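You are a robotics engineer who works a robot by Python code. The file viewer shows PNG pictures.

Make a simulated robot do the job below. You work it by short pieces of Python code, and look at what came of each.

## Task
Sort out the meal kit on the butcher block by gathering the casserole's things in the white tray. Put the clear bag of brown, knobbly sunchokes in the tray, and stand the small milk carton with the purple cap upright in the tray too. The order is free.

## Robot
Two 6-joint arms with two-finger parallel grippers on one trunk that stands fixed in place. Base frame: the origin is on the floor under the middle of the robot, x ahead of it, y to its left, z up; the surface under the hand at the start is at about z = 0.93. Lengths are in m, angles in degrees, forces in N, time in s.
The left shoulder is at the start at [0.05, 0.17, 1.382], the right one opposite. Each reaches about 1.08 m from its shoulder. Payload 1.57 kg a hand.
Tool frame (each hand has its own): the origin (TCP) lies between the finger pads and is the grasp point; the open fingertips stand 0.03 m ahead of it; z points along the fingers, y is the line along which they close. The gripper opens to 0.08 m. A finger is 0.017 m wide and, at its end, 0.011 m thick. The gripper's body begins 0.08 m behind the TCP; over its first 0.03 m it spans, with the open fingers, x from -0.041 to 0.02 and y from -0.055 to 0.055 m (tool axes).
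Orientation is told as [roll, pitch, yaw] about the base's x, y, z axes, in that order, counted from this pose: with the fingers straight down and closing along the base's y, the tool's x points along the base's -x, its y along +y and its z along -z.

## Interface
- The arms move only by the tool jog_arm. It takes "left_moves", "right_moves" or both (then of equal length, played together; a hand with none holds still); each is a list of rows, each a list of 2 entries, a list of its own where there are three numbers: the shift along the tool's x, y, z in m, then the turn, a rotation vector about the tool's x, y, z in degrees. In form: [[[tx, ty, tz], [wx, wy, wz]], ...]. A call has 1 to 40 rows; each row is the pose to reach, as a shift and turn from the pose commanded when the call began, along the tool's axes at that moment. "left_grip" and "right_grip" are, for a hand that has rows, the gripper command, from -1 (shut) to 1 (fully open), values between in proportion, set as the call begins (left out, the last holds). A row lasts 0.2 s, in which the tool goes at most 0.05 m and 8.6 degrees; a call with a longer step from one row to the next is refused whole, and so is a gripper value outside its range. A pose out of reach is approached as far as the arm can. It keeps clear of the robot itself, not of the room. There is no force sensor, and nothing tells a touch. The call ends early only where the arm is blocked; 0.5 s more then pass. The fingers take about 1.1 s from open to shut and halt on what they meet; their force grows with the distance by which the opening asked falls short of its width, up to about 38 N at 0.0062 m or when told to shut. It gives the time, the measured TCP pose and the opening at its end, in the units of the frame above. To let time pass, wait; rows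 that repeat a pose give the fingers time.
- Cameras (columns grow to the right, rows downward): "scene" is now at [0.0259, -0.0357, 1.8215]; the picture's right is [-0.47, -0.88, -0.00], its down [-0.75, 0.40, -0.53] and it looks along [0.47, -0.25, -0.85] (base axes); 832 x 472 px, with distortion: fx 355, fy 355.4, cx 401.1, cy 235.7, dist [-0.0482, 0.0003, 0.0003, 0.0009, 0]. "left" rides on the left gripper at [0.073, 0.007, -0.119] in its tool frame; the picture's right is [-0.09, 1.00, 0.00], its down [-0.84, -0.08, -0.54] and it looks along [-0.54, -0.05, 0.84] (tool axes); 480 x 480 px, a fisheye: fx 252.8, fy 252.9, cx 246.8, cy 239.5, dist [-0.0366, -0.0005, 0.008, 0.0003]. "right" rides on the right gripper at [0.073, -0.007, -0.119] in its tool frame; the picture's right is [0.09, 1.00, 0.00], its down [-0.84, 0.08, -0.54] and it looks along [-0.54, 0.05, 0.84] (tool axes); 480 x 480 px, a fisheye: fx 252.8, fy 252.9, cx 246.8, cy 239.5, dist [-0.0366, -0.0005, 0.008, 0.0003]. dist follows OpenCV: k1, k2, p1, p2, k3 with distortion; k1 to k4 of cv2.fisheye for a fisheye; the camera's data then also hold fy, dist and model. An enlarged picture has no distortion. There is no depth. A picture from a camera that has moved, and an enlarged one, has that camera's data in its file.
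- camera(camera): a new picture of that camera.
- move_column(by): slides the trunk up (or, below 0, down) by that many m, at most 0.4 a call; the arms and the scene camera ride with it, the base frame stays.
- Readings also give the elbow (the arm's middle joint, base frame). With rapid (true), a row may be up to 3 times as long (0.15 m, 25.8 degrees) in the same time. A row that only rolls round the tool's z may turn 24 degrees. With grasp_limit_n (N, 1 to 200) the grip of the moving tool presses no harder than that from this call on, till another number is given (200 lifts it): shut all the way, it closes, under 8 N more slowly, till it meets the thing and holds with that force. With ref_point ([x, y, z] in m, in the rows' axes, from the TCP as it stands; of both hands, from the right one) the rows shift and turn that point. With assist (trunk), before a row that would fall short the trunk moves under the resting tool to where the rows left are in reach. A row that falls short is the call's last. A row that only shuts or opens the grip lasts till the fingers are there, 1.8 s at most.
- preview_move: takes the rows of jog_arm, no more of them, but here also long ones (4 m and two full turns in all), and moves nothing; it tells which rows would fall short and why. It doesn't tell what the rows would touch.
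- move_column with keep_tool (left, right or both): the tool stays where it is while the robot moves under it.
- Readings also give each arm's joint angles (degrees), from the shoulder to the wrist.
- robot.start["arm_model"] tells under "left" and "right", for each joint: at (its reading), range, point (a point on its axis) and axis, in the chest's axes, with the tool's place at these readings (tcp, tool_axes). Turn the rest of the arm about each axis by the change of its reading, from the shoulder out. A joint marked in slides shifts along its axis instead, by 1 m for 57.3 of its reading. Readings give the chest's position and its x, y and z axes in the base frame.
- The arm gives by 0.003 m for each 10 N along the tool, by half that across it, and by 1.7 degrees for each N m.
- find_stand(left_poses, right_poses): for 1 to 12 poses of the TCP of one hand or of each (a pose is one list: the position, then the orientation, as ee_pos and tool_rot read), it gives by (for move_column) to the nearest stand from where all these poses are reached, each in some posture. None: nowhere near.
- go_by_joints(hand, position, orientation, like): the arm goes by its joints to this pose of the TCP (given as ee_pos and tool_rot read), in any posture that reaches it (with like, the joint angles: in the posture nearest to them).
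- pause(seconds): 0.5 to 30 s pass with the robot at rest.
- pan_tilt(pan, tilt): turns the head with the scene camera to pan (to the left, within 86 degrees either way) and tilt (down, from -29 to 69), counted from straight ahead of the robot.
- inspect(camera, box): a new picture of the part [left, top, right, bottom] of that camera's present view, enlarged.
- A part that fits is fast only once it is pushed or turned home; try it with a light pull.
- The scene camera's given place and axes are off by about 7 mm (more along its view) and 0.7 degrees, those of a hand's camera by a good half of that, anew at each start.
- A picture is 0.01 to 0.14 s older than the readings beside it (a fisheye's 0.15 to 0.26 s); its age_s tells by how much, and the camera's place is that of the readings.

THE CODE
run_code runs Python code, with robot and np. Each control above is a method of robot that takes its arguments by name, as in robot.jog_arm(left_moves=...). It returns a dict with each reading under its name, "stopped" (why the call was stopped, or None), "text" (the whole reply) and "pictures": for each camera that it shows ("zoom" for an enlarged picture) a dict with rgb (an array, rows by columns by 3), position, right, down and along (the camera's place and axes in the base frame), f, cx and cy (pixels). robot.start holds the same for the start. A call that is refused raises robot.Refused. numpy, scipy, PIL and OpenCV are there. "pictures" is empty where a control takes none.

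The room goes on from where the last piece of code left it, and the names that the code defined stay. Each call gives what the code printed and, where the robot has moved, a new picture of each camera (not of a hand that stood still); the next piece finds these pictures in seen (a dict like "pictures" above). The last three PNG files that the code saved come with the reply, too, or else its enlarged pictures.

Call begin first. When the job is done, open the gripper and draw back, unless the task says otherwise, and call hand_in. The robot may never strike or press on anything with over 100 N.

Request:
begin()

```text
The code runs in /workdir/runs/start0.
t: 0.0
left_ee_pos: [0.6988, 0.0789, 1.1612]
left_tool_rot: [-0.1, 0.0, 0.1]
left_grip_width: 0.0801
left_joint angles: [-7.9, 0.0, 6.7, 7.9, 0.0, -90.0, 7.9]
left_elbow: [0.5979, 0.0919, 1.3817]
right_ee_pos: [0.6015, -0.525, 1.1602]
right_tool_rot: [0.0, 0.0, -0.1]
right_grip_width: 0.0799
right_joint angles: [32.7, 0.0, 6.8, 7.8, 0.0, -90.0, -32.7]
right_elbow: [0.5156, -0.4706, 1.382]
trunk travel left (down, up): [-0.887, 0.083]
chest position: [0.0013, -0.0011, 1.3816]
chest axes: [[1.0, 0.0, -0.0006], [0.0, 1.0, 0.0006], [0.0006, -0.0006, 1.0]]
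head pan, tilt: [-28.0, 57.8]
at 0 s; pictures: scene, right, left
```

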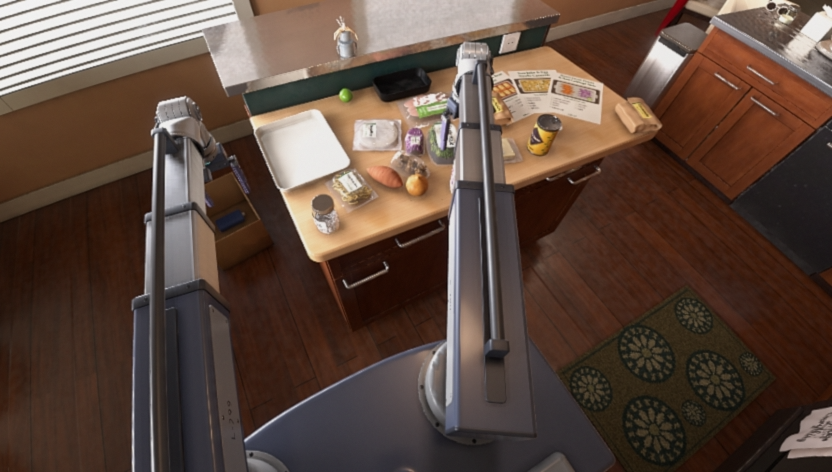

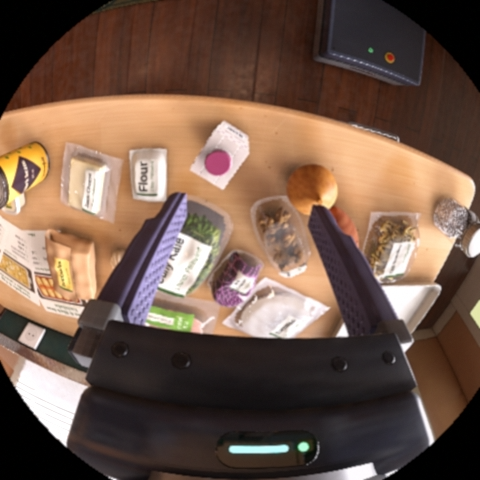

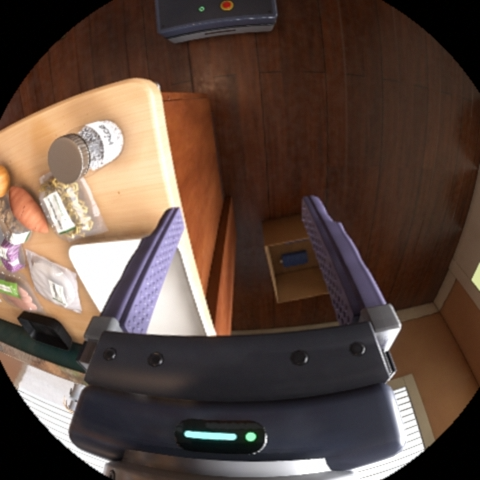

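```python
print(robot.start.keys())
for k,v in robot.start['pictures'].items():
    print(k,{a:b for a,b in v.items() if a!='rgb'})
print(robot.start['arm_model'])
r=robot.inspect(camera='scene',box=[240,60,480,250])
r=robot.inspect(camera='right',box=[170,100,430,360])
r=robot.inspect(camera='right',box=[240,180,340,290])
```

```text
dict_keys(['stopped', 'text', 't', 'left_ee_pos', 'left_tool_rot', 'left_grip_width', 'left_joint angles', 'left_elbow', 'right_ee_pos', 'right_tool_rot', 'right_grip_width', 'right_joint angles', 'right_elbow', 'trunk travel left (down, up)', 'chest position', 'chest axes', 'head pan, tilt', 'pictures', 'arm_model'])
scene {'position': array([ 0.0259, -0.0357,  1.8215]), 'right': array([-4.701e-01, -8.826e-01, -3.000e-04]), 'down': array([-0.7472,  0.3982, -0.5321]), 'along': array([ 0.4697, -0.2499, -0.8467]), 'f': 355.0, 'cx': 401.1, 'cy': 235.7, 'fy': 355.4, 'dist': array([-0.0482,  0.0003,  0.0003,  0.0009,  0.    ]), 'model': 'radial', 'age_s': 0.021}
right {'position': array([ 0.5296, -0.5321,  1.2785]), 'right': array([-0.0917,  0.9957,  0.0014]), 'down': array([0.8374, 0.0764, 0.5412]), 'along': array([ 0.5388,  0.0508, -0.8409]), 'f': 252.8, 'cx': 246.8, 'cy': 239.5, 'fy': 252.9, 'dist': array([-0.0366, -0.0005,  0.008 ,  0.0003]), 'model': 'fisheye', 'age_s': 0.245}
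left {'position': array([0.6268, 0.086 , 1.2798]), 'right': array([9.220e-02, 9.958e-01, 3.000e-04]), 'down': array([ 0.8369, -0.0776,  0.5417]), 'along': array([ 0.5395, -0.0496, -0.8405]), 'f': 252.8, 'cx': 246.8, 'cy': 239.5, 'fy': 252.9, 'dist': array([-0.0366, -0.0005,  0.008 ,  0.0003]), 'model': 'fisheye', 'age_s': 0.226}
{'left': {'at': [-7.86, 0.0, 6.7, 7.93, 0.0, -90.0, 7.86], 'range': [[-107.0, 107.0], [0.0, 0.0], [0.0, 14.0], [0.0, 14.0], [-164.0, 164.0], [-115.0, 115.0], [-172.0, 172.0]], 'point': [[0.0493, 0.1708, -0.1094], [0.0492, 0.1709, 0.0006], [0.4424, 0.1166, 0.0009], [0.5993, 0.0949, 0.001], [0.5993, 0.0949, 0.001], [0.6983, 0.0812, 0.001], [0.6984, 0.0812, -0.064]], 'axis': [[-0.0006, 0.0006, 1.0], [0.0, 0.0, 0.0], [0.9906, -0.1368, 0.0006], [0.9906, -0.1368, 0.0006], [-0.9906, 0.1368, -0.0006], [-0.1368, -0.9906, 0.0005], [-0.0005, 0.0006, 1.0]], 'slides': [False, False, True, True, False, False, False], 'tcp': [0.6984, 0.0811, -0.219], 'tool_axes': [[-1.0, 0.0, -0.0005], [0.0, 1.0, -0.0006], [0.0005, -0.0006, -1.0]]}, 'right': {'at': [32.73, 0.0, 6.8, 7.81, 0.0, -90.0, -32.73], 'range': [[-107.0, 107.0], [0.0, 0.0], [0.0, 14.0], [0.0, 14.0], [-164.0, 164.0], [-115.0, 115.0], [-172.0, 172.0]], 'point': [[0.0493, -0.1692, -0.1092], [0.0492, -0.1691, 0.0008], [0.3846, -0.3847, 0.0011], [0.5161, -0.4692, 0.0013], [0.5161, -0.4692, 0.0013], [0.6002, -0.5233, 0.0013], [0.6003, -0.5233, -0.0637]], 'axis': [[0.0006, -0.0006, -1.0], [0.0, 0.0, 0.0], [0.8413, -0.5406, 0.0008], [0.8413, -0.5406, 0.0008], [0.8413, -0.5406, 0.0008], [-0.5406, -0.8413, 0.0003], [0.0005, -0.0007, -1.0]], 'slides': [False, False, True, True, False, False, False], 'tcp': [0.6003, -0.5234, -0.2187], 'tool_axes': [[-1.0, 0.0, -0.0005], [0.0, 1.0, -0.0007], [0.0005, -0.0007, -1.0]]}}
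at 0 s; pictures: 002_zoom.png, 003_zoom.png, 004_zoom.png
```

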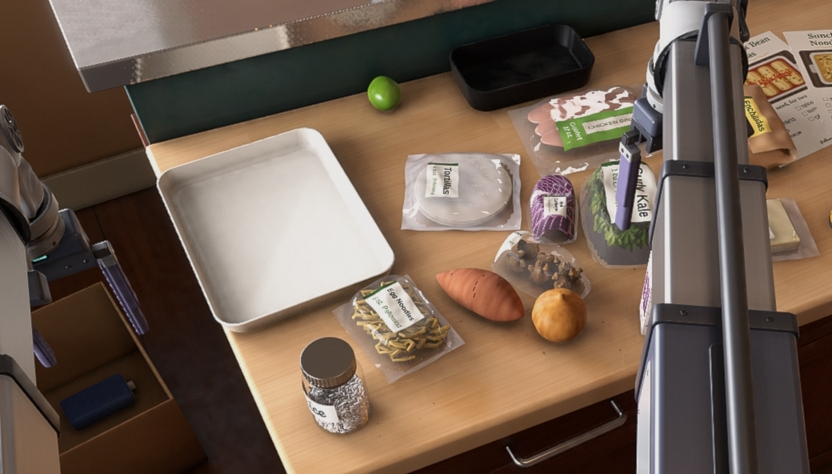

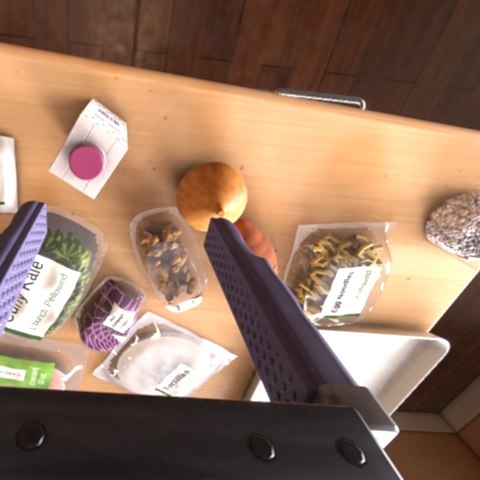

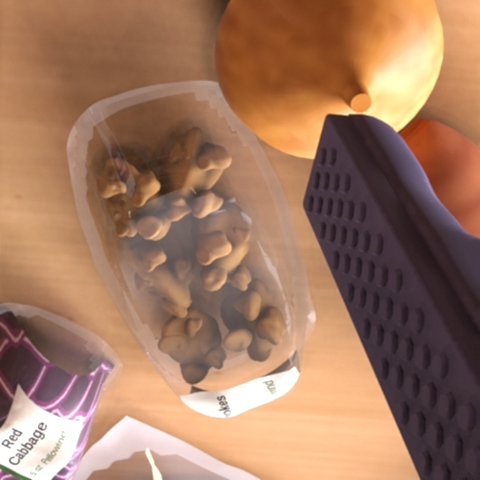

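```python
import cv2
from PIL import Image
from scipy.spatial.transform import Rotation as Rot
def ray(p,u,v):
    K=np.array([[p['f'],0,p['cx']],[0,p.get('fy',p['f']),p['cy']],[0,0,1.]])
    pt=np.array([[[u,v]]],float)
    m=p.get('model')
    if m=='fisheye': x,y=cv2.fisheye.undistortPoints(pt,K,np.array(p['dist'],float)).ravel()
    elif m=='radial': x,y=cv2.undistortPoints(pt,K,np.array(p['dist'],float)).ravel()
    else: x,y=(u-K[0,2])/K[0,0],(v-K[1,2])/K[1,1]
    d=x*p['right']+y*p['down']+p['along']
    return np.array(p['position']),d/np.linalg.norm(d)
def onz(p,u,v,z):
    o,d=ray(p,u,v); return o+d*(z-o[2])/d[2]
def proj(p,X):
    X=np.atleast_2d(np.array(X,float))-p['position']
    Y=np.stack([X@p['right'],X@p['down'],X@p['along']],1)
    K=np.array([[p['f'],0,p['cx']],[0,p.get('fy',p['f']),p['cy']],[0,0,1.]])
    m=p.get('model')
    if m=='fisheye': return cv2.fisheye.projectPoints(Y[None],np.zeros(3),np.zeros(3),K,np.array(p['dist'],float))[0].reshape(-1,2)
    return cv2.projectPoints(Y,np.zeros(3),np.zeros(3),K,np.array(p['dist'],float) if m=='radial' else None)[0].reshape(-1,2)
def tri(*obs):
    A=np.zeros((3,3));b=np.zeros(3);rs=[ray(*o) for o in obs]
    for o,d in rs:
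        M=np.eye(3)-np.outer(d,d);A+=M;b+=M@o
    X=np.linalg.solve(A,b)
    return X,[round(float(np.linalg.norm(np.cross(X-o,d))),4) for o,d in rs]
S=robot.start['pictures']
np.set_printoptions(precision=4,suppress=True)
print('onion',tri((S['scene'],417,184),(S['right'],312,187),(S['left'],-2,181)))
print('onion',tri((S['scene'],417,184),(S['right'],312,187)))
print('jar',tri((S['scene'],322,203),(S['left'],68,159)))
print('tray corner',tri((S['scene'],281,190),(S['right'],440,287)))
print('tray corner',tri((S['scene'],350,163),(S['left'],71,247)))
for u,v in [(255,130),(317,109),(351,163),(281,191)]: print(onz(S['scene'],u,v,0.955))
print('cap',onz(S['right'],217,162,1.02))
print('bag',onz(S['right'],281,236,0.94),onz(S['scene'],411,165,0.94))
print({a:b for a,b in r['pictures']['zoom'].items() if a!='rgb'})
r=robot.inspect(camera='right',box=[180,110,260,200])
r=robot.inspect(camera='scene',box=[470,40,680,170])
```

```text
onion (array([ 0.6456, -0.4276,  0.9576]), [0.0059, 0.0051, 0.001])
onion (array([ 0.6468, -0.4276,  0.9564]), [0.0054, 0.0054])
jar (array([ 0.651 , -0.1218,  1.0453]), [0.0014, 0.0014])
tray corner (array([ 0.833 , -0.0364,  0.9546]), [0.0022, 0.0022])
tray corner (array([ 0.8236, -0.2709,  0.9617]), [0.006, 0.006])
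[ 1.1516 -0.0376  0.955 ]
[ 1.1519 -0.2764  0.955 ]
[ 0.8363 -0.2785  0.955 ]
[ 0.8317 -0.0352  0.955 ]
cap [ 0.6017 -0.5566  1.02  ]
bag [ 0.735  -0.4581  0.94  ] [ 0.7466 -0.4569  0.94  ]
{'position': array([ 0.5296, -0.5321,  1.2785]), 'right': array([-0.0917,  0.9957,  0.0014]), 'down': array([0.8374, 0.0764, 0.5412]), 'along': array([ 0.5388,  0.0508, -0.8409]), 'f': 1026.4, 'cx': 49.9, 'cy': 260.2, 'age_s': 0.245}
at 0 s; pictures: 005_zoom.png, 006_zoom.png
```

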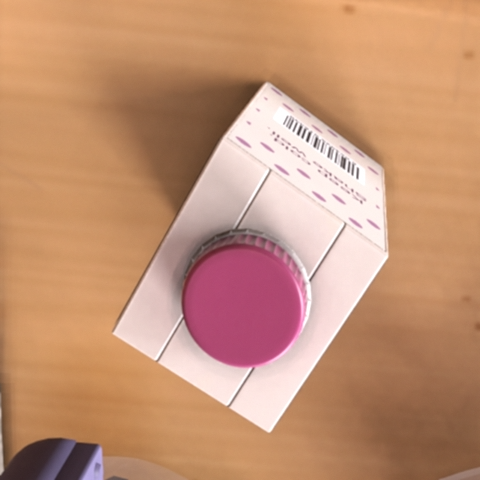

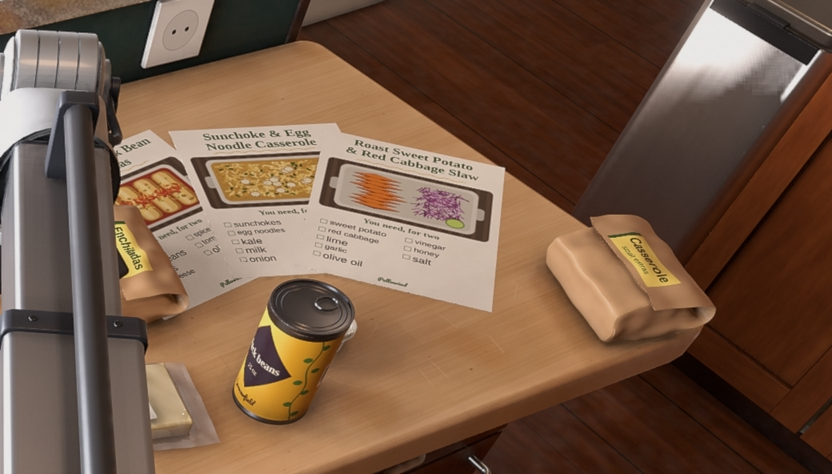

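```python
R0=np.diag([-1.,1,-1])
def Rm(rpy): return Rot.from_euler('xyz',rpy,degrees=True).as_matrix()@R0
st=dict(robot.start)
def upd(r):
    global st
    for k,v in r.items():
        if k!='pictures': st[k]=v
    return r
def show():
    print({k:st[k] for k in ['t','stopped','left_ee_pos','left_tool_rot','right_ee_pos','right_tool_rot','right_grip_width','right_joint angles','chest position']})
def rows_to(hand,pos,rpy,step=0.03,astep=6,hold=0):
    p0=np.array(st[hand+'_ee_pos']);Ra=Rm(st[hand+'_tool_rot']);Rb=Rm(rpy)
    d=Ra.T@(np.array(pos)-p0);w=Rot.from_matrix(Ra.T@Rb).as_rotvec(degrees=True)
    n=max(1,int(np.ceil(max(np.linalg.norm(d)/step,np.linalg.norm(w)/astep))))
    rows=[[(d*i/n).tolist(),(w*i/n).tolist()] for i in range(1,n+1)]
    return rows+[rows[-1]]*hold
def go(hand,pos,rpy,step=0.03,astep=6,hold=0,**kw):
    rows=rows_to(hand,pos,rpy,step,astep,hold)
    r=upd(robot.jog_arm(**{hand+'_moves':rows},**kw))
    if r['stopped']: print('STOPPED',r['text'])
    return r
print(robot.preview_move(right_moves=rows_to('right',[0.6,-0.525,1.0],[0,0,0]))['text'])
print(robot.preview_move(left_moves=rows_to('left',[0.55,0.25,1.1612],[0,0,0]))['text'])
print(robot.find_stand(right_poses=[[0.92,-0.17,0.97,0,0,0]])['text'])
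```

```text
right hand would fall short: row 1, 2, 3, 4, 5, 6 (row 1: the arm can't take that pose from this posture; short by 0.026 m and 0.0 degrees; no clear posture reaches the last pose from here; with assist the robot looks for a place from which the rows are in reach)
every row is in reach
by: None
at 0 s; pictures: scene
```

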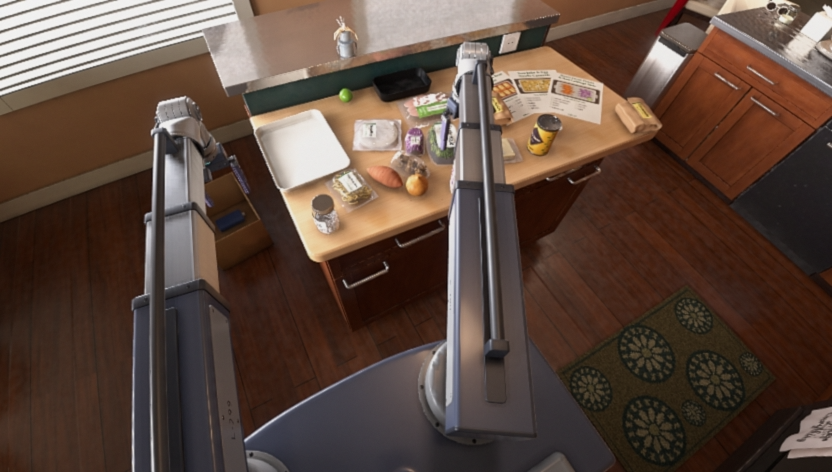

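```python
for x in [0.9,0.92,0.93,0.94,0.96]:
    print(x,robot.preview_move(right_moves=rows_to('right',[x,-0.17,1.1602],[0,0,0],step=0.05))['text'])
go('left',[0.55,0.30,1.1612],[0,0,0]);show()
go('right',[0.55,-0.66,1.1602],[0,0,0]);show()
```

```text
0.9 every row is in reach
0.92 every row is in reach
0.93 right hand would fall short: row 10 (row 10: joint 2, 3 at its end (1 is at the shoulder); short by 0.009 m and 0.0 degrees; no clear posture reaches the last pose from here; with assist the robot looks for a place from which the rows are in reach)
0.94 right hand would fall short: row 10 (row 10: joint 2, 3 at its end (1 is at the shoulder); short by 0.023 m and 0.0 degrees; no clear posture reaches the last pose from here; with assist the robot looks for a place from which the rows are in reach)
0.96 right hand would fall short: row 10, 11 (row 10: joint 2, 3 at its end (1 is at the shoulder); short by 0.005 m and 0.0 degrees; no clear posture reaches the last pose from here; with assist the robot looks for a place from which the rows are in reach)
{'t': 2.5, 'stopped': None, 'left_ee_pos': [0.5525, 0.3025, 1.1614], 'left_tool_rot': [-0.1, 0.0, 0.1], 'right_ee_pos': [0.6011, -0.5251, 1.1603], 'right_tool_rot': [0.1, 0.1, -0.1], 'right_grip_width': 0.0799, 'right_joint angles': [32.8, 0.0, 6.8, 7.8, 0.0, -90.0, -32.8], 'chest position': [0.0011, -0.0008, 1.3816]}
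{'t': 4.5, 'stopped': None, 'left_ee_pos': [0.5525, 0.302, 1.1615], 'left_tool_rot': [0.0, 0.1, 0.1], 'right_ee_pos': [0.549, -0.6581, 1.1612], 'right_tool_rot': [0.1, 0.1, -0.1], 'right_grip_width': 0.0799, 'right_joint angles': [44.3, 0.0, 8.1, 9.0, 0.0, -90.0, -44.4], 'chest position': [0.0009, -0.0009, 1.3816]}
at 5 s; pictures: scene, right, left
```

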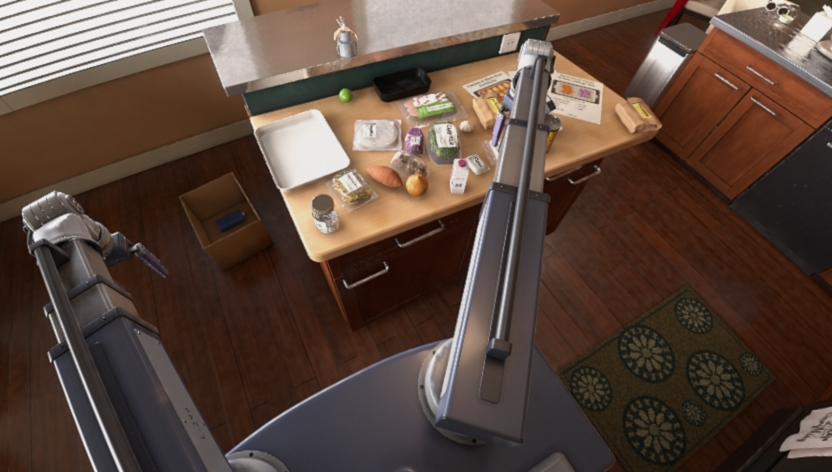

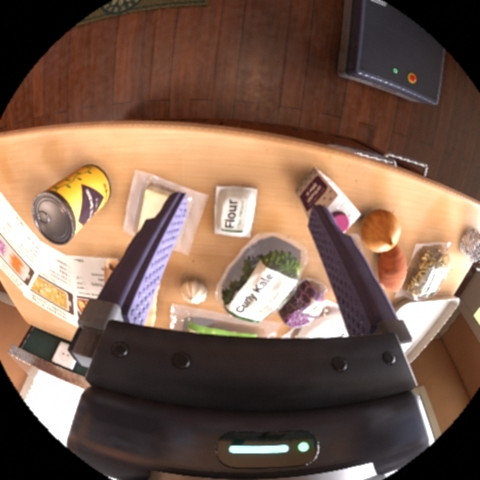

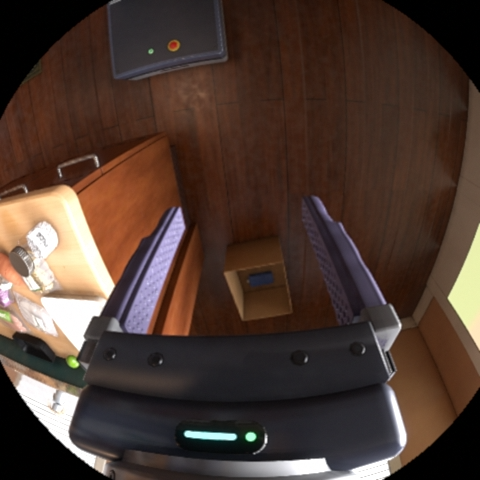

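```python
A=dict(seen)
zs=robot.inspect(camera='scene',box=[365,130,495,204])['pictures']['zoom']
zr=robot.inspect(camera='right',box=[280,155,380,255])['pictures']['zoom']
z0=r0=None
print(tri((S['right'],217,162),(A['right'],339,221)))
print(tri((S['right'],217,162),(A['scene'],462,163)))
```

```text
(array([ 0.5933, -0.5537,  1.0463]), [0.0011, 0.0011])
(array([ 0.6002, -0.5528,  1.0358]), [0.0037, 0.0037])
at 5 s; pictures: 019_zoom.png, 020_zoom.png
```

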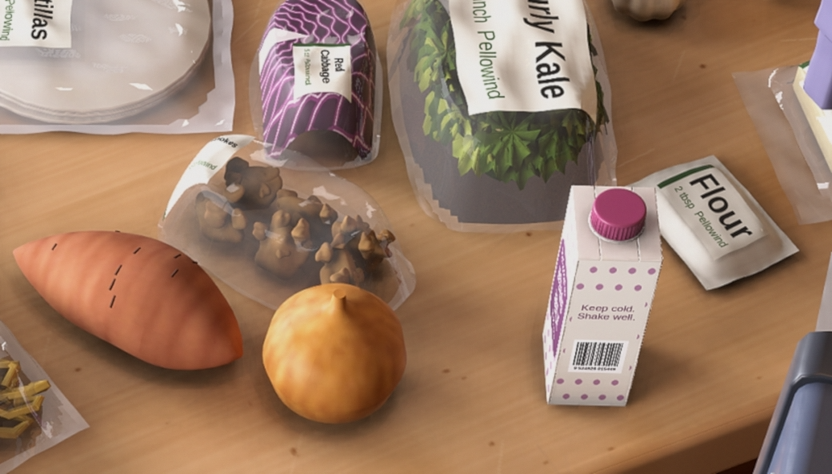

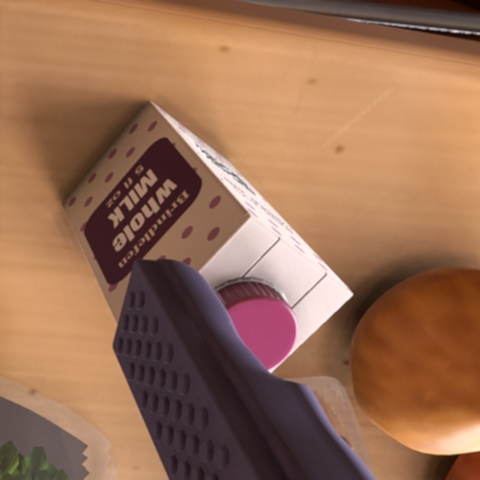

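```python
import glob,json
print(sorted(glob.glob('*')))
im=Image.open('005_zoom.png');print(im.info)
```

```text
['now.json', 'pics', 'printed.txt']
Traceback (most recent call last):
  File "code6", line 4, in <module>
    im=Image.open('005_zoom.png');print(im.info)
FileNotFoundError: [Errno 2] No such file or directory: '005_zoom.png'
at 5 s; pictures: none, as the robot has not moved
```

```python
print(sorted(glob.glob('pics/*')))
im=Image.open(glob.glob('pics/005*')[0]);print(im.info)
```

```text
['pics/000_left.json', 'pics/000_left.png', 'pics/000_right.json', 'pics/000_right.png', 'pics/000_scene.json', 'pics/000_scene.png', 'pics/001_left.json', 'pics/001_left.png', 'pics/001_right.json', 'pics/001_right.png', 'pics/001_scene.json', 'pics/001_scene.png', 'pics/002_zoom.json', 'pics/002_zoom.png', 'pics/003_zoom.json', 'pics/003_zoom.png', 'pics/004_zoom.json', 'pics/004_zoom.png', 'pics/005_zoom.json', 'pics/005_zoom.png', 'pics/006_zoom.json', 'pics/006_zoom.png', 'pics/010_left.json', 'pics/010_left.png', 'pics/010_right.json', 'pics/010_right.png', 'pics/010_scene.json', 'pics/010_scene.png', 'pics/018_left.json', 'pics/018_left.png', 'pics/018_right.json', 'pics/018_right.png', 'pics/018_scene.json', 'pics/018_scene.png', 'pics/019_zoom.json', 'pics/019_zoom.png', 'pics/020_zoom.json', 'pics/020_zoom.png']
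{}
at 5 s; pictures: none, as the robot has not moved
```

```python
def load(n):
    j=json.load(open(f'pics/{n}.json'))
    return {k:(np.array(v) if isinstance(v,list) else v) for k,v in j.items()}
z5=load('005_zoom');print(z5)
z4=load('004_zoom');z3=load('003_zoom')
print('top near-right',tri((z5,223,138),(zr,249,215)),tri((z5,223,138),(zs,661,261)))
print('top near-left',tri((z5,388,254),(zr,353,294)),tri((z5,388,254),(zs,575,260)))
print('bottom near-right',tri((z5,267,82),(zr,151,100)),tri((z5,267,82),(zs,626,405)))
for z in (1.03,1.035):
    P=np.array([onz(z5,u,v,z) for u,v in [(223,138),(388,254),(270,432),(113,333)]]);print(P,P.mean(0),np.linalg.norm(P-np.roll(P,1,0),axis=1))
    d=(P[3]-P[0])+(P[2]-P[1]);print(np.degrees(np.arctan2(d[1],d[0])))
for u,v in [(68,140),(100,100),(215,82),(270,180),(315,318),(298,380),(225,416),(182,398),(110,290)]:
    print(u,v,onz(z4,u,v,0.935))
```

```text
{'position': array([ 0.5296, -0.5321,  1.2785]), 'right': array([-0.0917,  0.9957,  0.0014]), 'down': array([0.8374, 0.0764, 0.5412]), 'along': array([ 0.5388,  0.0508, -0.8409]), 'f': 1119.1, 'cx': 376.7, 'cy': 656.2, 'age_s': 0.245}
top near-right (array([ 0.5654, -0.5588,  1.0375]), [0.0003, 0.0003]) (array([ 0.5692, -0.5572,  1.0309]), [0.0034, 0.0034])
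top near-left (array([ 0.5844, -0.5243,  1.0389]), [0.0001, 0.0001]) (array([ 0.5894, -0.5221,  1.0292]), [0.0033, 0.0033])
bottom near-right (array([ 0.5659, -0.5586,  0.9313]), [0.0004, 0.0004]) (array([ 0.5695, -0.5569,  0.924 ]), [0.0035, 0.0035])
[[ 0.5668 -0.5597  1.03  ]
 [ 0.5865 -0.5241  1.03  ]
 [ 0.629  -0.5477  1.03  ]
 [ 0.609  -0.5834  1.03  ]] [ 0.5978 -0.5537  1.03  ] [0.0483 0.0407 0.0486 0.041 ]
-29.16683483283985
[[ 0.5661 -0.5592  1.035 ]
 [ 0.5853 -0.5242  1.035 ]
 [ 0.627  -0.5473  1.035 ]
 [ 0.6074 -0.5824  1.035 ]] [ 0.5964 -0.5533  1.035 ] [0.0473 0.0399 0.0477 0.0401]
-29.166834832839786
68 140 [ 0.6964 -0.5095  0.935 ]
100 100 [ 0.6794 -0.4996  0.935 ]
215 82 [ 0.6688 -0.4594  0.935 ]
270 180 [ 0.7061 -0.4316  0.935 ]
315 318 [ 0.768  -0.3997  0.935 ]
298 380 [ 0.8011 -0.3994  0.935 ]
225 416 [ 0.8241 -0.4269  0.935 ]
182 398 [ 0.8156 -0.4475  0.935 ]
110 290 [ 0.7618 -0.4858  0.935 ]
at 5 s; pictures: none, as the robot has not moved
```

```python
go('right',[0.745,-0.452,1.1612],[0,0,25]);show()
B1=robot.camera(camera='right')['pictures']['right']
zb1=robot.inspect(camera='right',box=[160,100,340,280])['pictures']['zoom']
upd(robot.move_column(by=-0.09));show()
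zb2=robot.inspect(camera='right',box=[130,70,370,310])['pictures']['zoom']
```

```text
{'t': 7.0, 'stopped': None, 'left_ee_pos': [0.5525, 0.3024, 1.1613], 'left_tool_rot': [0.0, 0.1, 0.1], 'right_ee_pos': [0.7458, -0.4513, 1.16], 'right_tool_rot': [-0.2, -0.2, 25.2], 'right_grip_width': 0.0799, 'right_joint angles': [22.0, 0.0, 9.5, 10.5, 0.0, -89.7, -47.2], 'chest position': [-0.0001, -0.0002, 1.3821]}
{'t': 8.4, 'stopped': None, 'left_ee_pos': [0.553, 0.3035, 1.0702], 'left_tool_rot': [-0.1, 0.1, 0.1], 'right_ee_pos': [0.7469, -0.4508, 1.0693], 'right_tool_rot': [-0.2, -0.1, 25.2], 'right_grip_width': 0.0799, 'right_joint angles': [21.9, 0.0, 9.6, 10.5, -0.1, -89.8, -47.1], 'chest position': [0.0004, 0.0, 1.2903]}
at 8 s; pictures: scene, right, left, 023_zoom.png, 025_zoom.png
```

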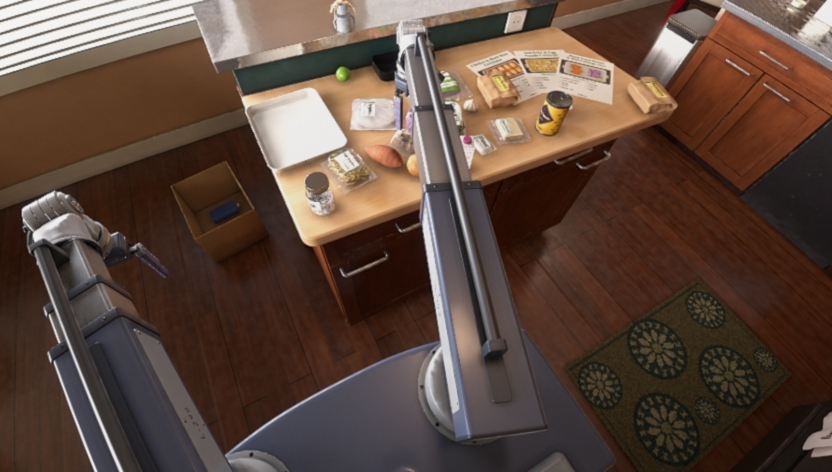

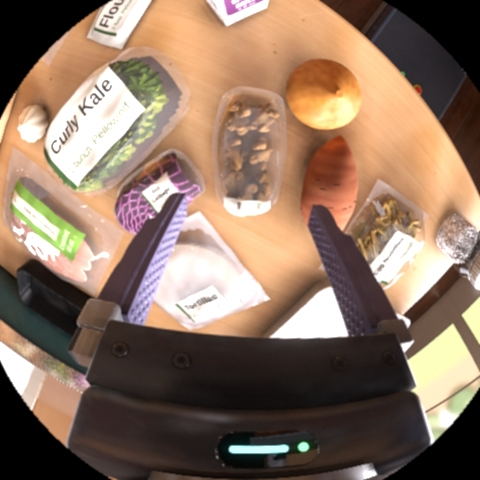

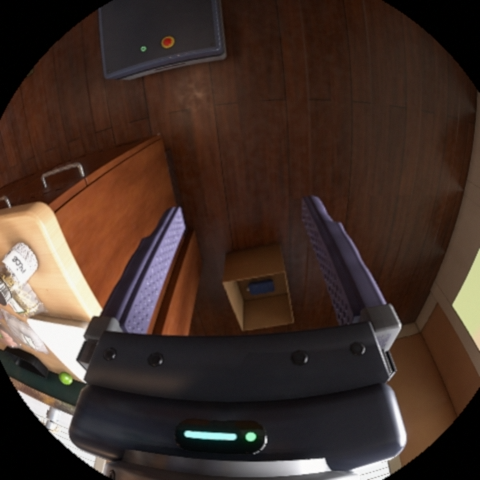

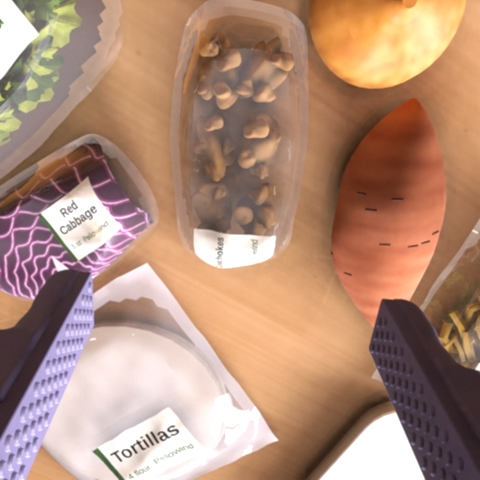

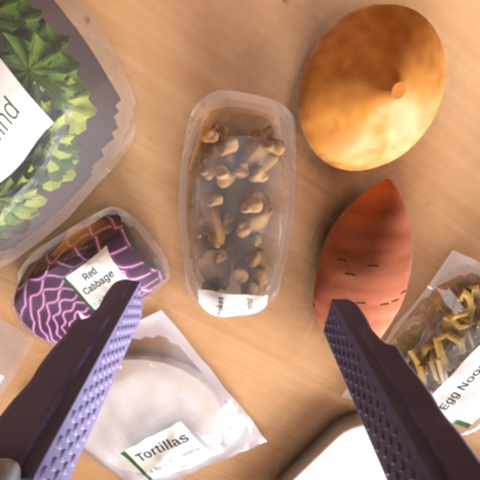

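```python
def ortho(p,c,z,half=0.12,n=720,yaw=0,name='o.png',grid=0.02):
    a=np.radians(yaw);ex=np.array([np.cos(a),np.sin(a),0]);ey=np.array([-np.sin(a),np.cos(a),0])
    s=np.linspace(half,-half,n);V,U=np.meshgrid(s,s)  # rows: ex, cols: ey
    X=np.array([c[0],c[1],z])+U[...,None]*ex+V[...,None]*ey
    uv=proj(p,X.reshape(-1,3)).reshape(n,n,2).astype(np.float32)
    im=cv2.remap(np.ascontiguousarray(p['rgb']),uv[...,0],uv[...,1],cv2.INTER_CUBIC)
    for g in np.arange(-int(half/grid),int(half/grid)+1)*grid:
        k=int(round((half-g)/(2*half)*(n-1)))
        ov=im.copy();col=(255,0,0) if abs(g)<1e-6 else (0,255,255)
        cv2.line(ov,(k,0),(k,n),col,1);cv2.line(ov,(0,k),(n,k),col,1);im=cv2.addWeighted(ov,0.4,im,0.6,0)
        cv2.putText(im,f'{g*1000:.0f}',(k+2,12),0,0.4,(0,0,0));cv2.putText(im,f'{g*1000:.0f}',(2,k-2),0,0.4,(0,0,0))
    Image.fromarray(im).save(name)
ortho(zb2,[0.745,-0.452],0.935,yaw=25,name='o1.png')
ortho(zb1,[0.745,-0.452],0.935,yaw=25,name='o2.png')
print('label corner',tri((zb2,198,290),(zs,222,137)),tri((zb2,198,290),(z4,180,398)),tri((zb2,267,296),(z4,298,368)))
print('knob',tri((zb2,228,146),(z4,181,205)))
print('onion tip',tri((zb2,398,89),(z4,361,102)))
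print('potato tip',tri((zb2,391,180),(zs,243,350)))
```

```text
label corner (array([ 0.7912, -0.4496,  0.9595]), [0.0126, 0.0126]) (array([ 0.7644, -0.4628,  0.9964]), [0.0005, 0.0005]) (array([ 0.7482, -0.4254,  0.995 ]), [0.0016, 0.0016])
knob (array([ 0.6944, -0.478 ,  0.9842]), [0.0051, 0.0051])
onion tip (array([ 0.6426, -0.4329,  1.0051]), [0.0016, 0.0016])
potato tip (array([ 0.6687, -0.3894,  0.9553]), [0.0047, 0.0047])
at 8 s; pictures: o1.png, o2.png
```

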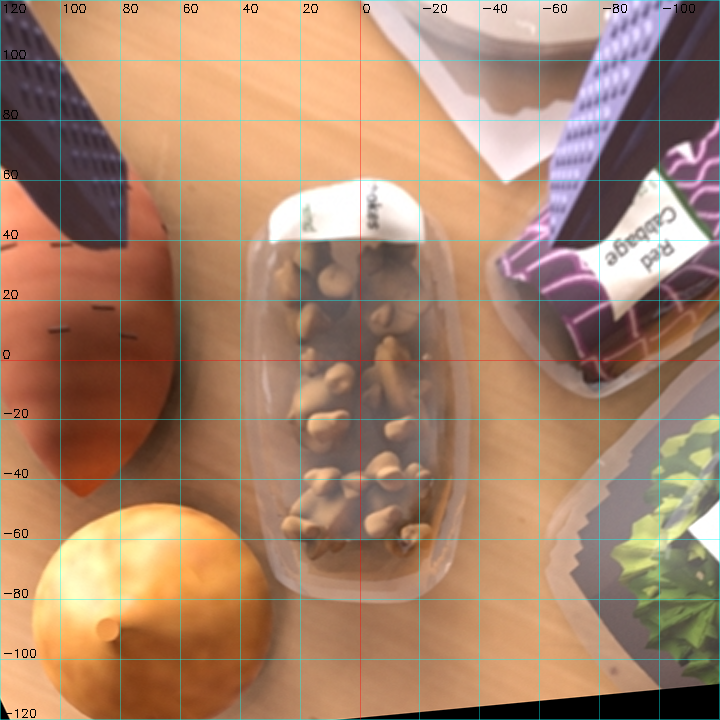

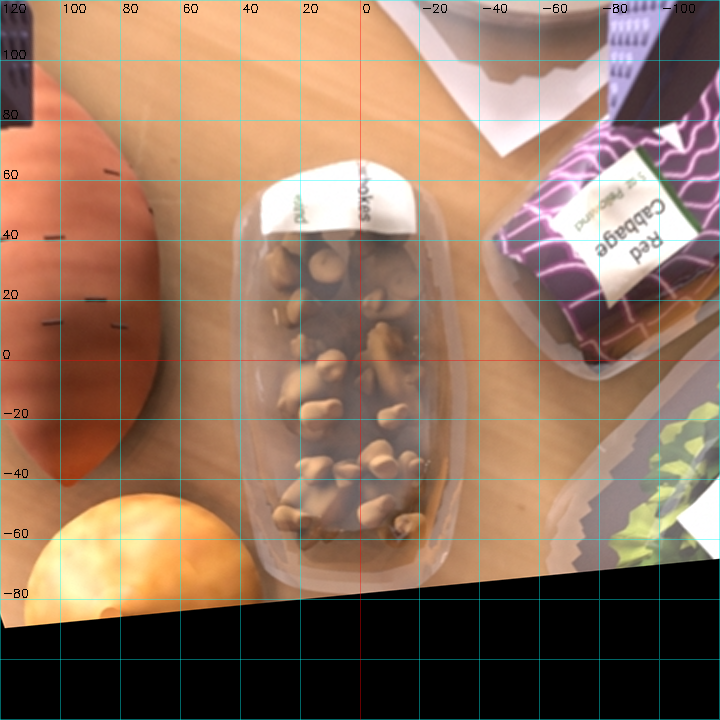

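```python
upd(robot.pause(seconds=1));show()
zb3=robot.inspect(camera='right',box=[130,70,370,310])['pictures']['zoom']
ortho(zb3,[0.745,-0.452],0.935,yaw=25,name='o1.png')
z3['rgb']=np.array(Image.open('pics/003_zoom.png').convert('RGB'))
ortho(z3,[0.745,-0.452],0.935,yaw=25,name='o2.png')
Image.fromarray(zb3['rgb']).save('o3.png')
```

```text
{'t': 9.4, 'stopped': None, 'left_ee_pos': [0.553, 0.3024, 1.0711], 'left_tool_rot': [0.0, 0.1, 0.1], 'right_ee_pos': [0.7471, -0.451, 1.0702], 'right_tool_rot': [-0.2, -0.1, 25.2], 'right_grip_width': 0.0799, 'right_joint angles': [21.9, 0.0, 9.6, 10.5, -0.1, -89.8, -47.1], 'chest position': [0.0006, -0.0, 1.29]}
at 9 s; pictures: scene, o1.png, o2.png, o3.png
```

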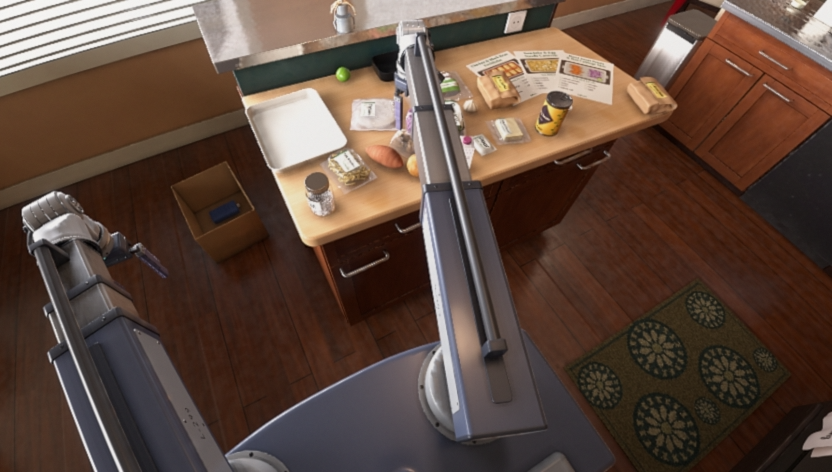

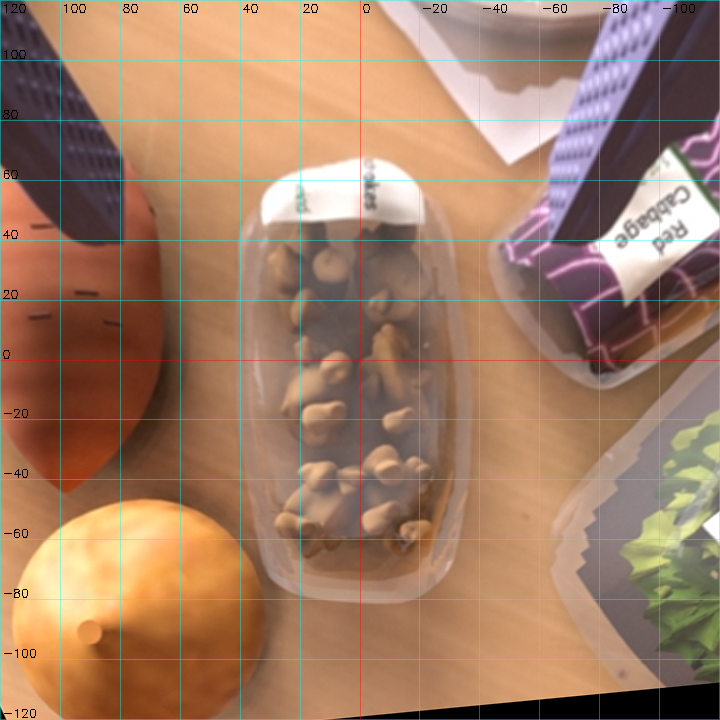

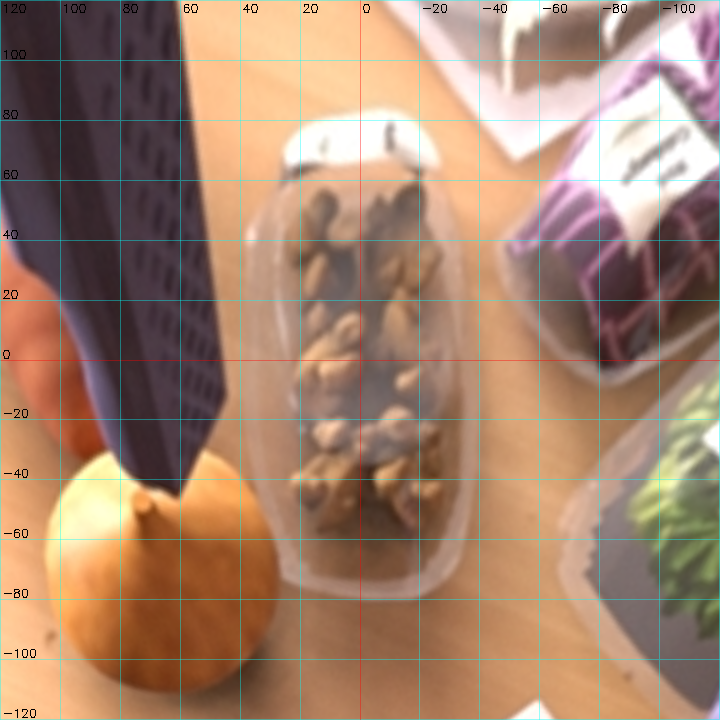

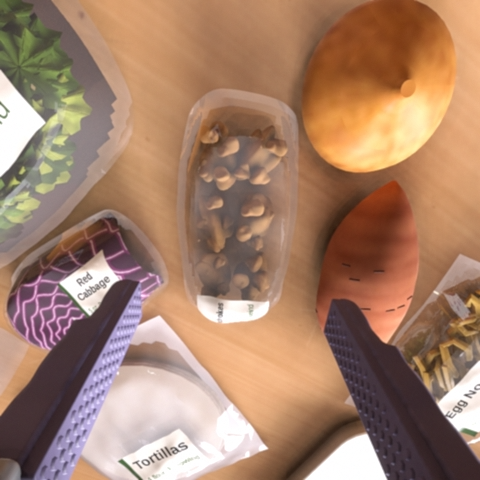

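```python
a=np.radians(25);ex=np.array([np.cos(a),np.sin(a),0]);ey=np.array([-np.sin(a),np.cos(a),0])
G=np.array([0.745,-0.452,0])-0.010*ex+0.002*ey
print(G)
go('right',[G[0],G[1],st['right_ee_pos'][2]],[0,0,24.5]);
upd(robot.move_column(by=-0.05));upd(robot.pause(seconds=0.7));show()
p=robot.inspect(camera='right',box=[150,90,350,290])['pictures']['zoom']
def toolpts(P,hand='right'): return np.array(st[hand+'_ee_pos'])+np.array(P)@Rm(st[hand+'_tool_rot']).T
def mark(p,X,name,sc=2):
    im=cv2.resize(p['rgb'],None,fx=sc,fy=sc,interpolation=cv2.INTER_CUBIC)
    for u,v in proj(p,X): cv2.circle(im,(int((u+.5)*sc),int((v+.5)*sc)),3,(0,255,0),-1)
    Image.fromarray(im).save(name)
T=[[sx*0.0085,sy*0.04,z] for sx in (-1,1) for sy in (-1,1) for z in (0.03,st['right_ee_pos'][2]-0.935)]
mark(p,toolpts(T),'o1.png')
```

```text
[ 0.7351 -0.4544  0.    ]
{'t': 11.9, 'stopped': None, 'left_ee_pos': [0.5512, 0.3032, 1.0207], 'left_tool_rot': [0.0, 0.1, 0.1], 'right_ee_pos': [0.7347, -0.4536, 1.0206], 'right_tool_rot': [-0.2, 0.1, 24.8], 'right_grip_width': 0.0799, 'right_joint angles': [22.5, 0.0, 9.3, 10.2, -0.1, -89.8, -47.1], 'chest position': [0.001, -0.0006, 1.2407]}
at 12 s; pictures: scene, right, left, o1.png
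```

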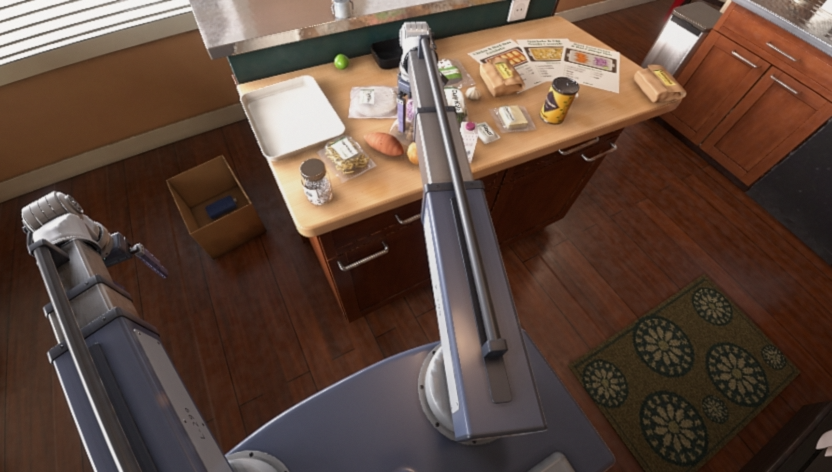

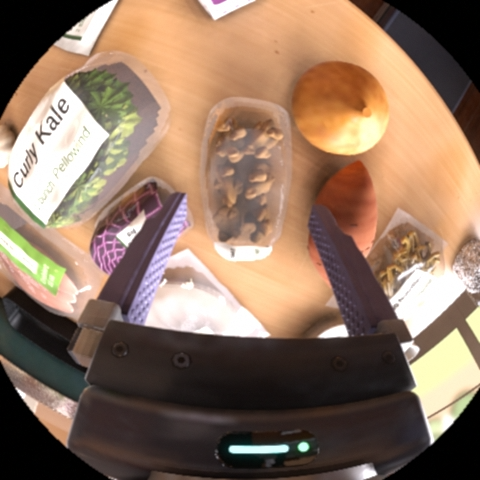

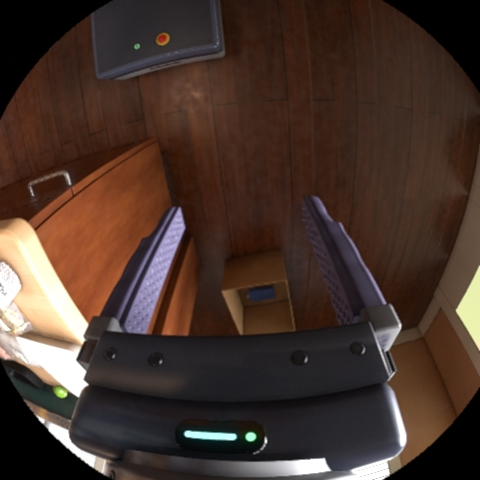

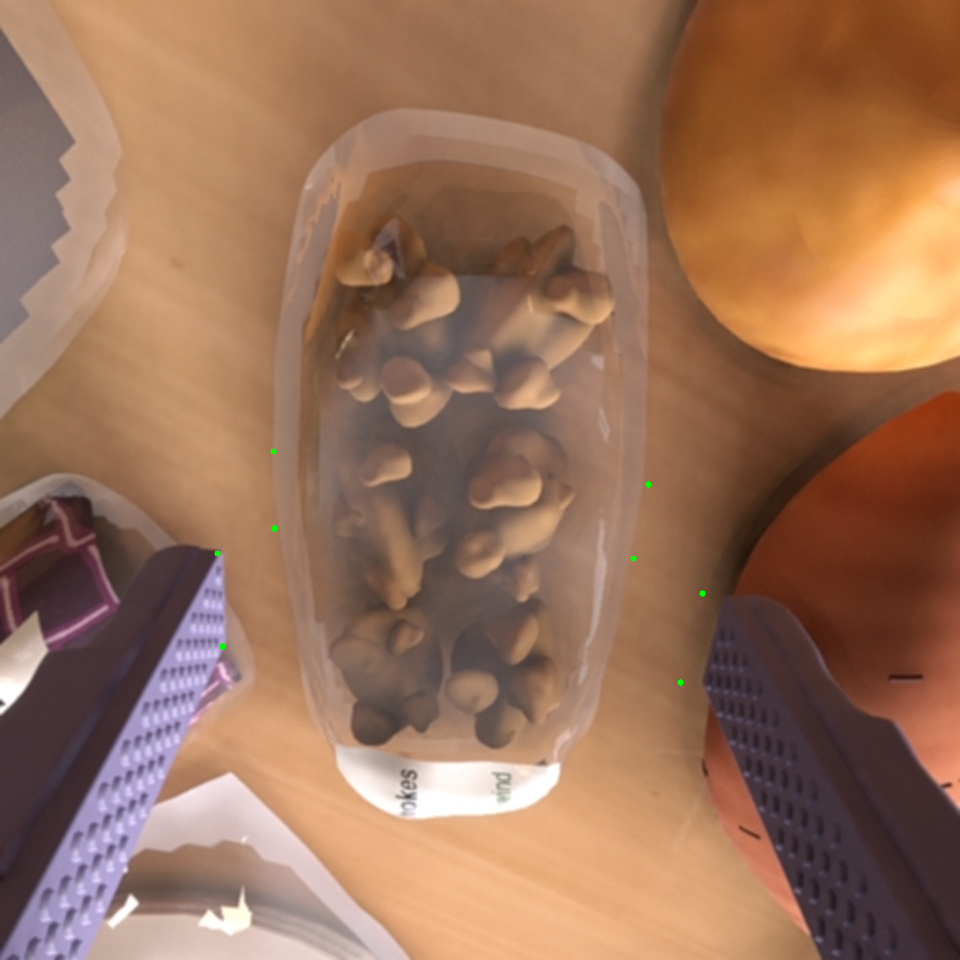

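```python
c=np.array(st['right_ee_pos'])-0.001*ey
upd(robot.jog_arm(right_moves=[[[0,-0.001,0],[0,0,0]]]*2))
upd(robot.move_column(by=-0.035));upd(robot.pause(seconds=0.5));show()
p1=robot.inspect(camera='right',box=[150,110,350,310])['pictures']['zoom']
```

```text
{'t': 13.8, 'stopped': None, 'left_ee_pos': [0.5528, 0.3032, 0.9864], 'left_tool_rot': [0.0, 0.1, 0.1], 'right_ee_pos': [0.7354, -0.4543, 0.9858], 'right_tool_rot': [-0.2, 0.1, 24.8], 'right_grip_width': 0.0799, 'right_joint angles': [22.5, 0.0, 9.3, 10.2, -0.1, -89.8, -47.2], 'chest position': [0.0009, -0.0003, 1.206]}
at 14 s; pictures: scene, right, left, 038_zoom.png
```

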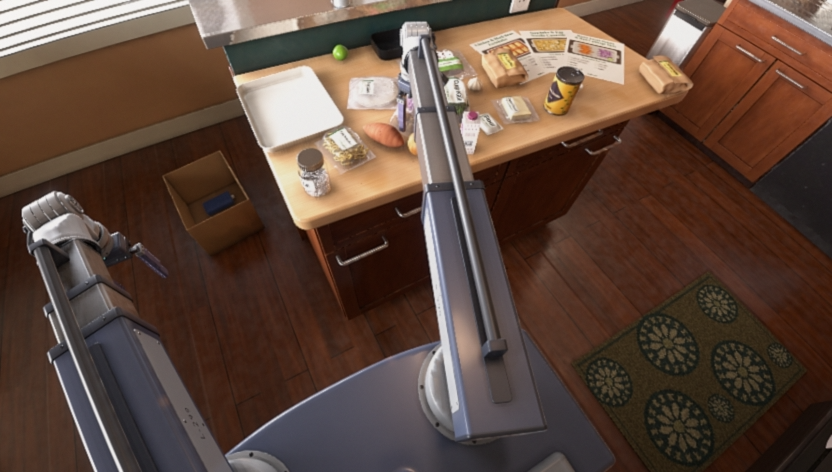

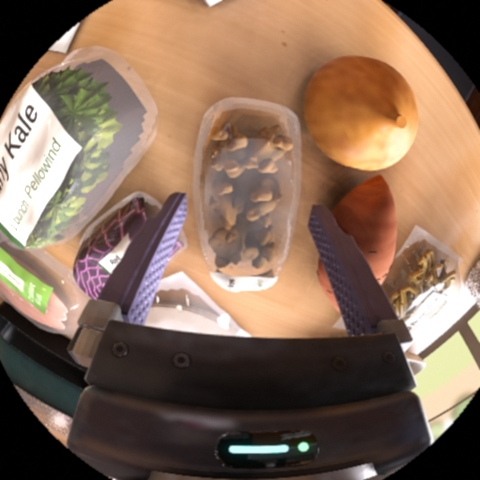

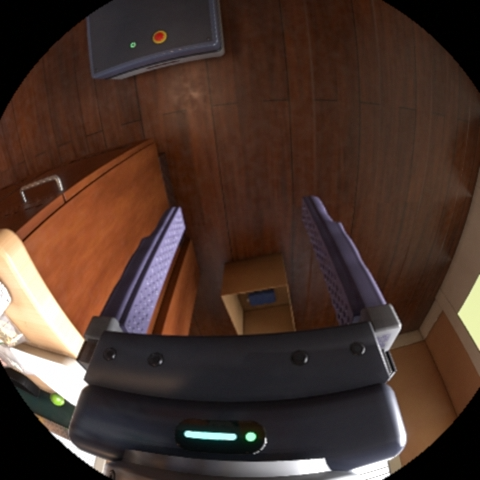

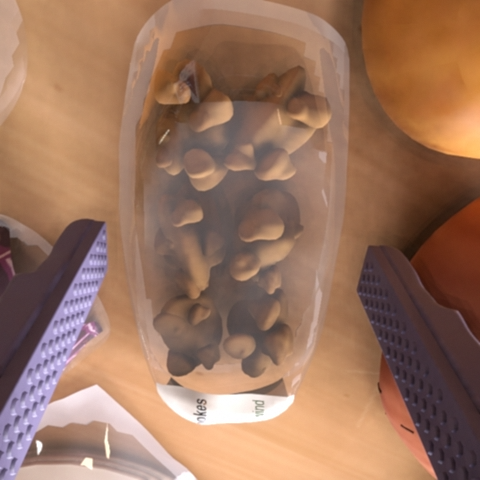

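```python
upd(robot.move_column(by=-0.02));upd(robot.pause(seconds=0.5));show()
p1=robot.inspect(camera='right',box=[150,110,350,310])['pictures']['zoom']
Z=[[0,0,0],[0,0,0]]
upd(robot.jog_arm(right_moves=[Z]*8,right_grip=-1,grasp_limit_n=18));upd(robot.pause(seconds=0.5));show()
p2=robot.inspect(camera='right',box=[150,110,350,310])['pictures']['zoom']
```

```text
{'t': 15.1, 'stopped': None, 'left_ee_pos': [0.5523, 0.3033, 0.967], 'left_tool_rot': [0.0, 0.1, 0.1], 'right_ee_pos': [0.7358, -0.4551, 0.9663], 'right_tool_rot': [-0.2, 0.1, 24.8], 'right_grip_width': 0.0799, 'right_joint angles': [22.5, 0.0, 9.3, 10.2, -0.1, -89.8, -47.2], 'chest position': [0.0, 0.0007, 1.1876]}
{'t': 22.3, 'stopped': None, 'left_ee_pos': [0.5524, 0.3032, 0.9669], 'left_tool_rot': [0.0, 0.1, 0.1], 'right_ee_pos': [0.7353, -0.4549, 0.9662], 'right_tool_rot': [-0.1, 0.1, 24.3], 'right_grip_width': 0.0046, 'right_joint angles': [22.5, 0.0, 9.3, 10.2, -0.1, -90.0, -46.9], 'chest position': [0.0001, 0.0007, 1.1876]}
at 22 s; pictures: scene, right, left, 042_zoom.png, 045_zoom.png
```

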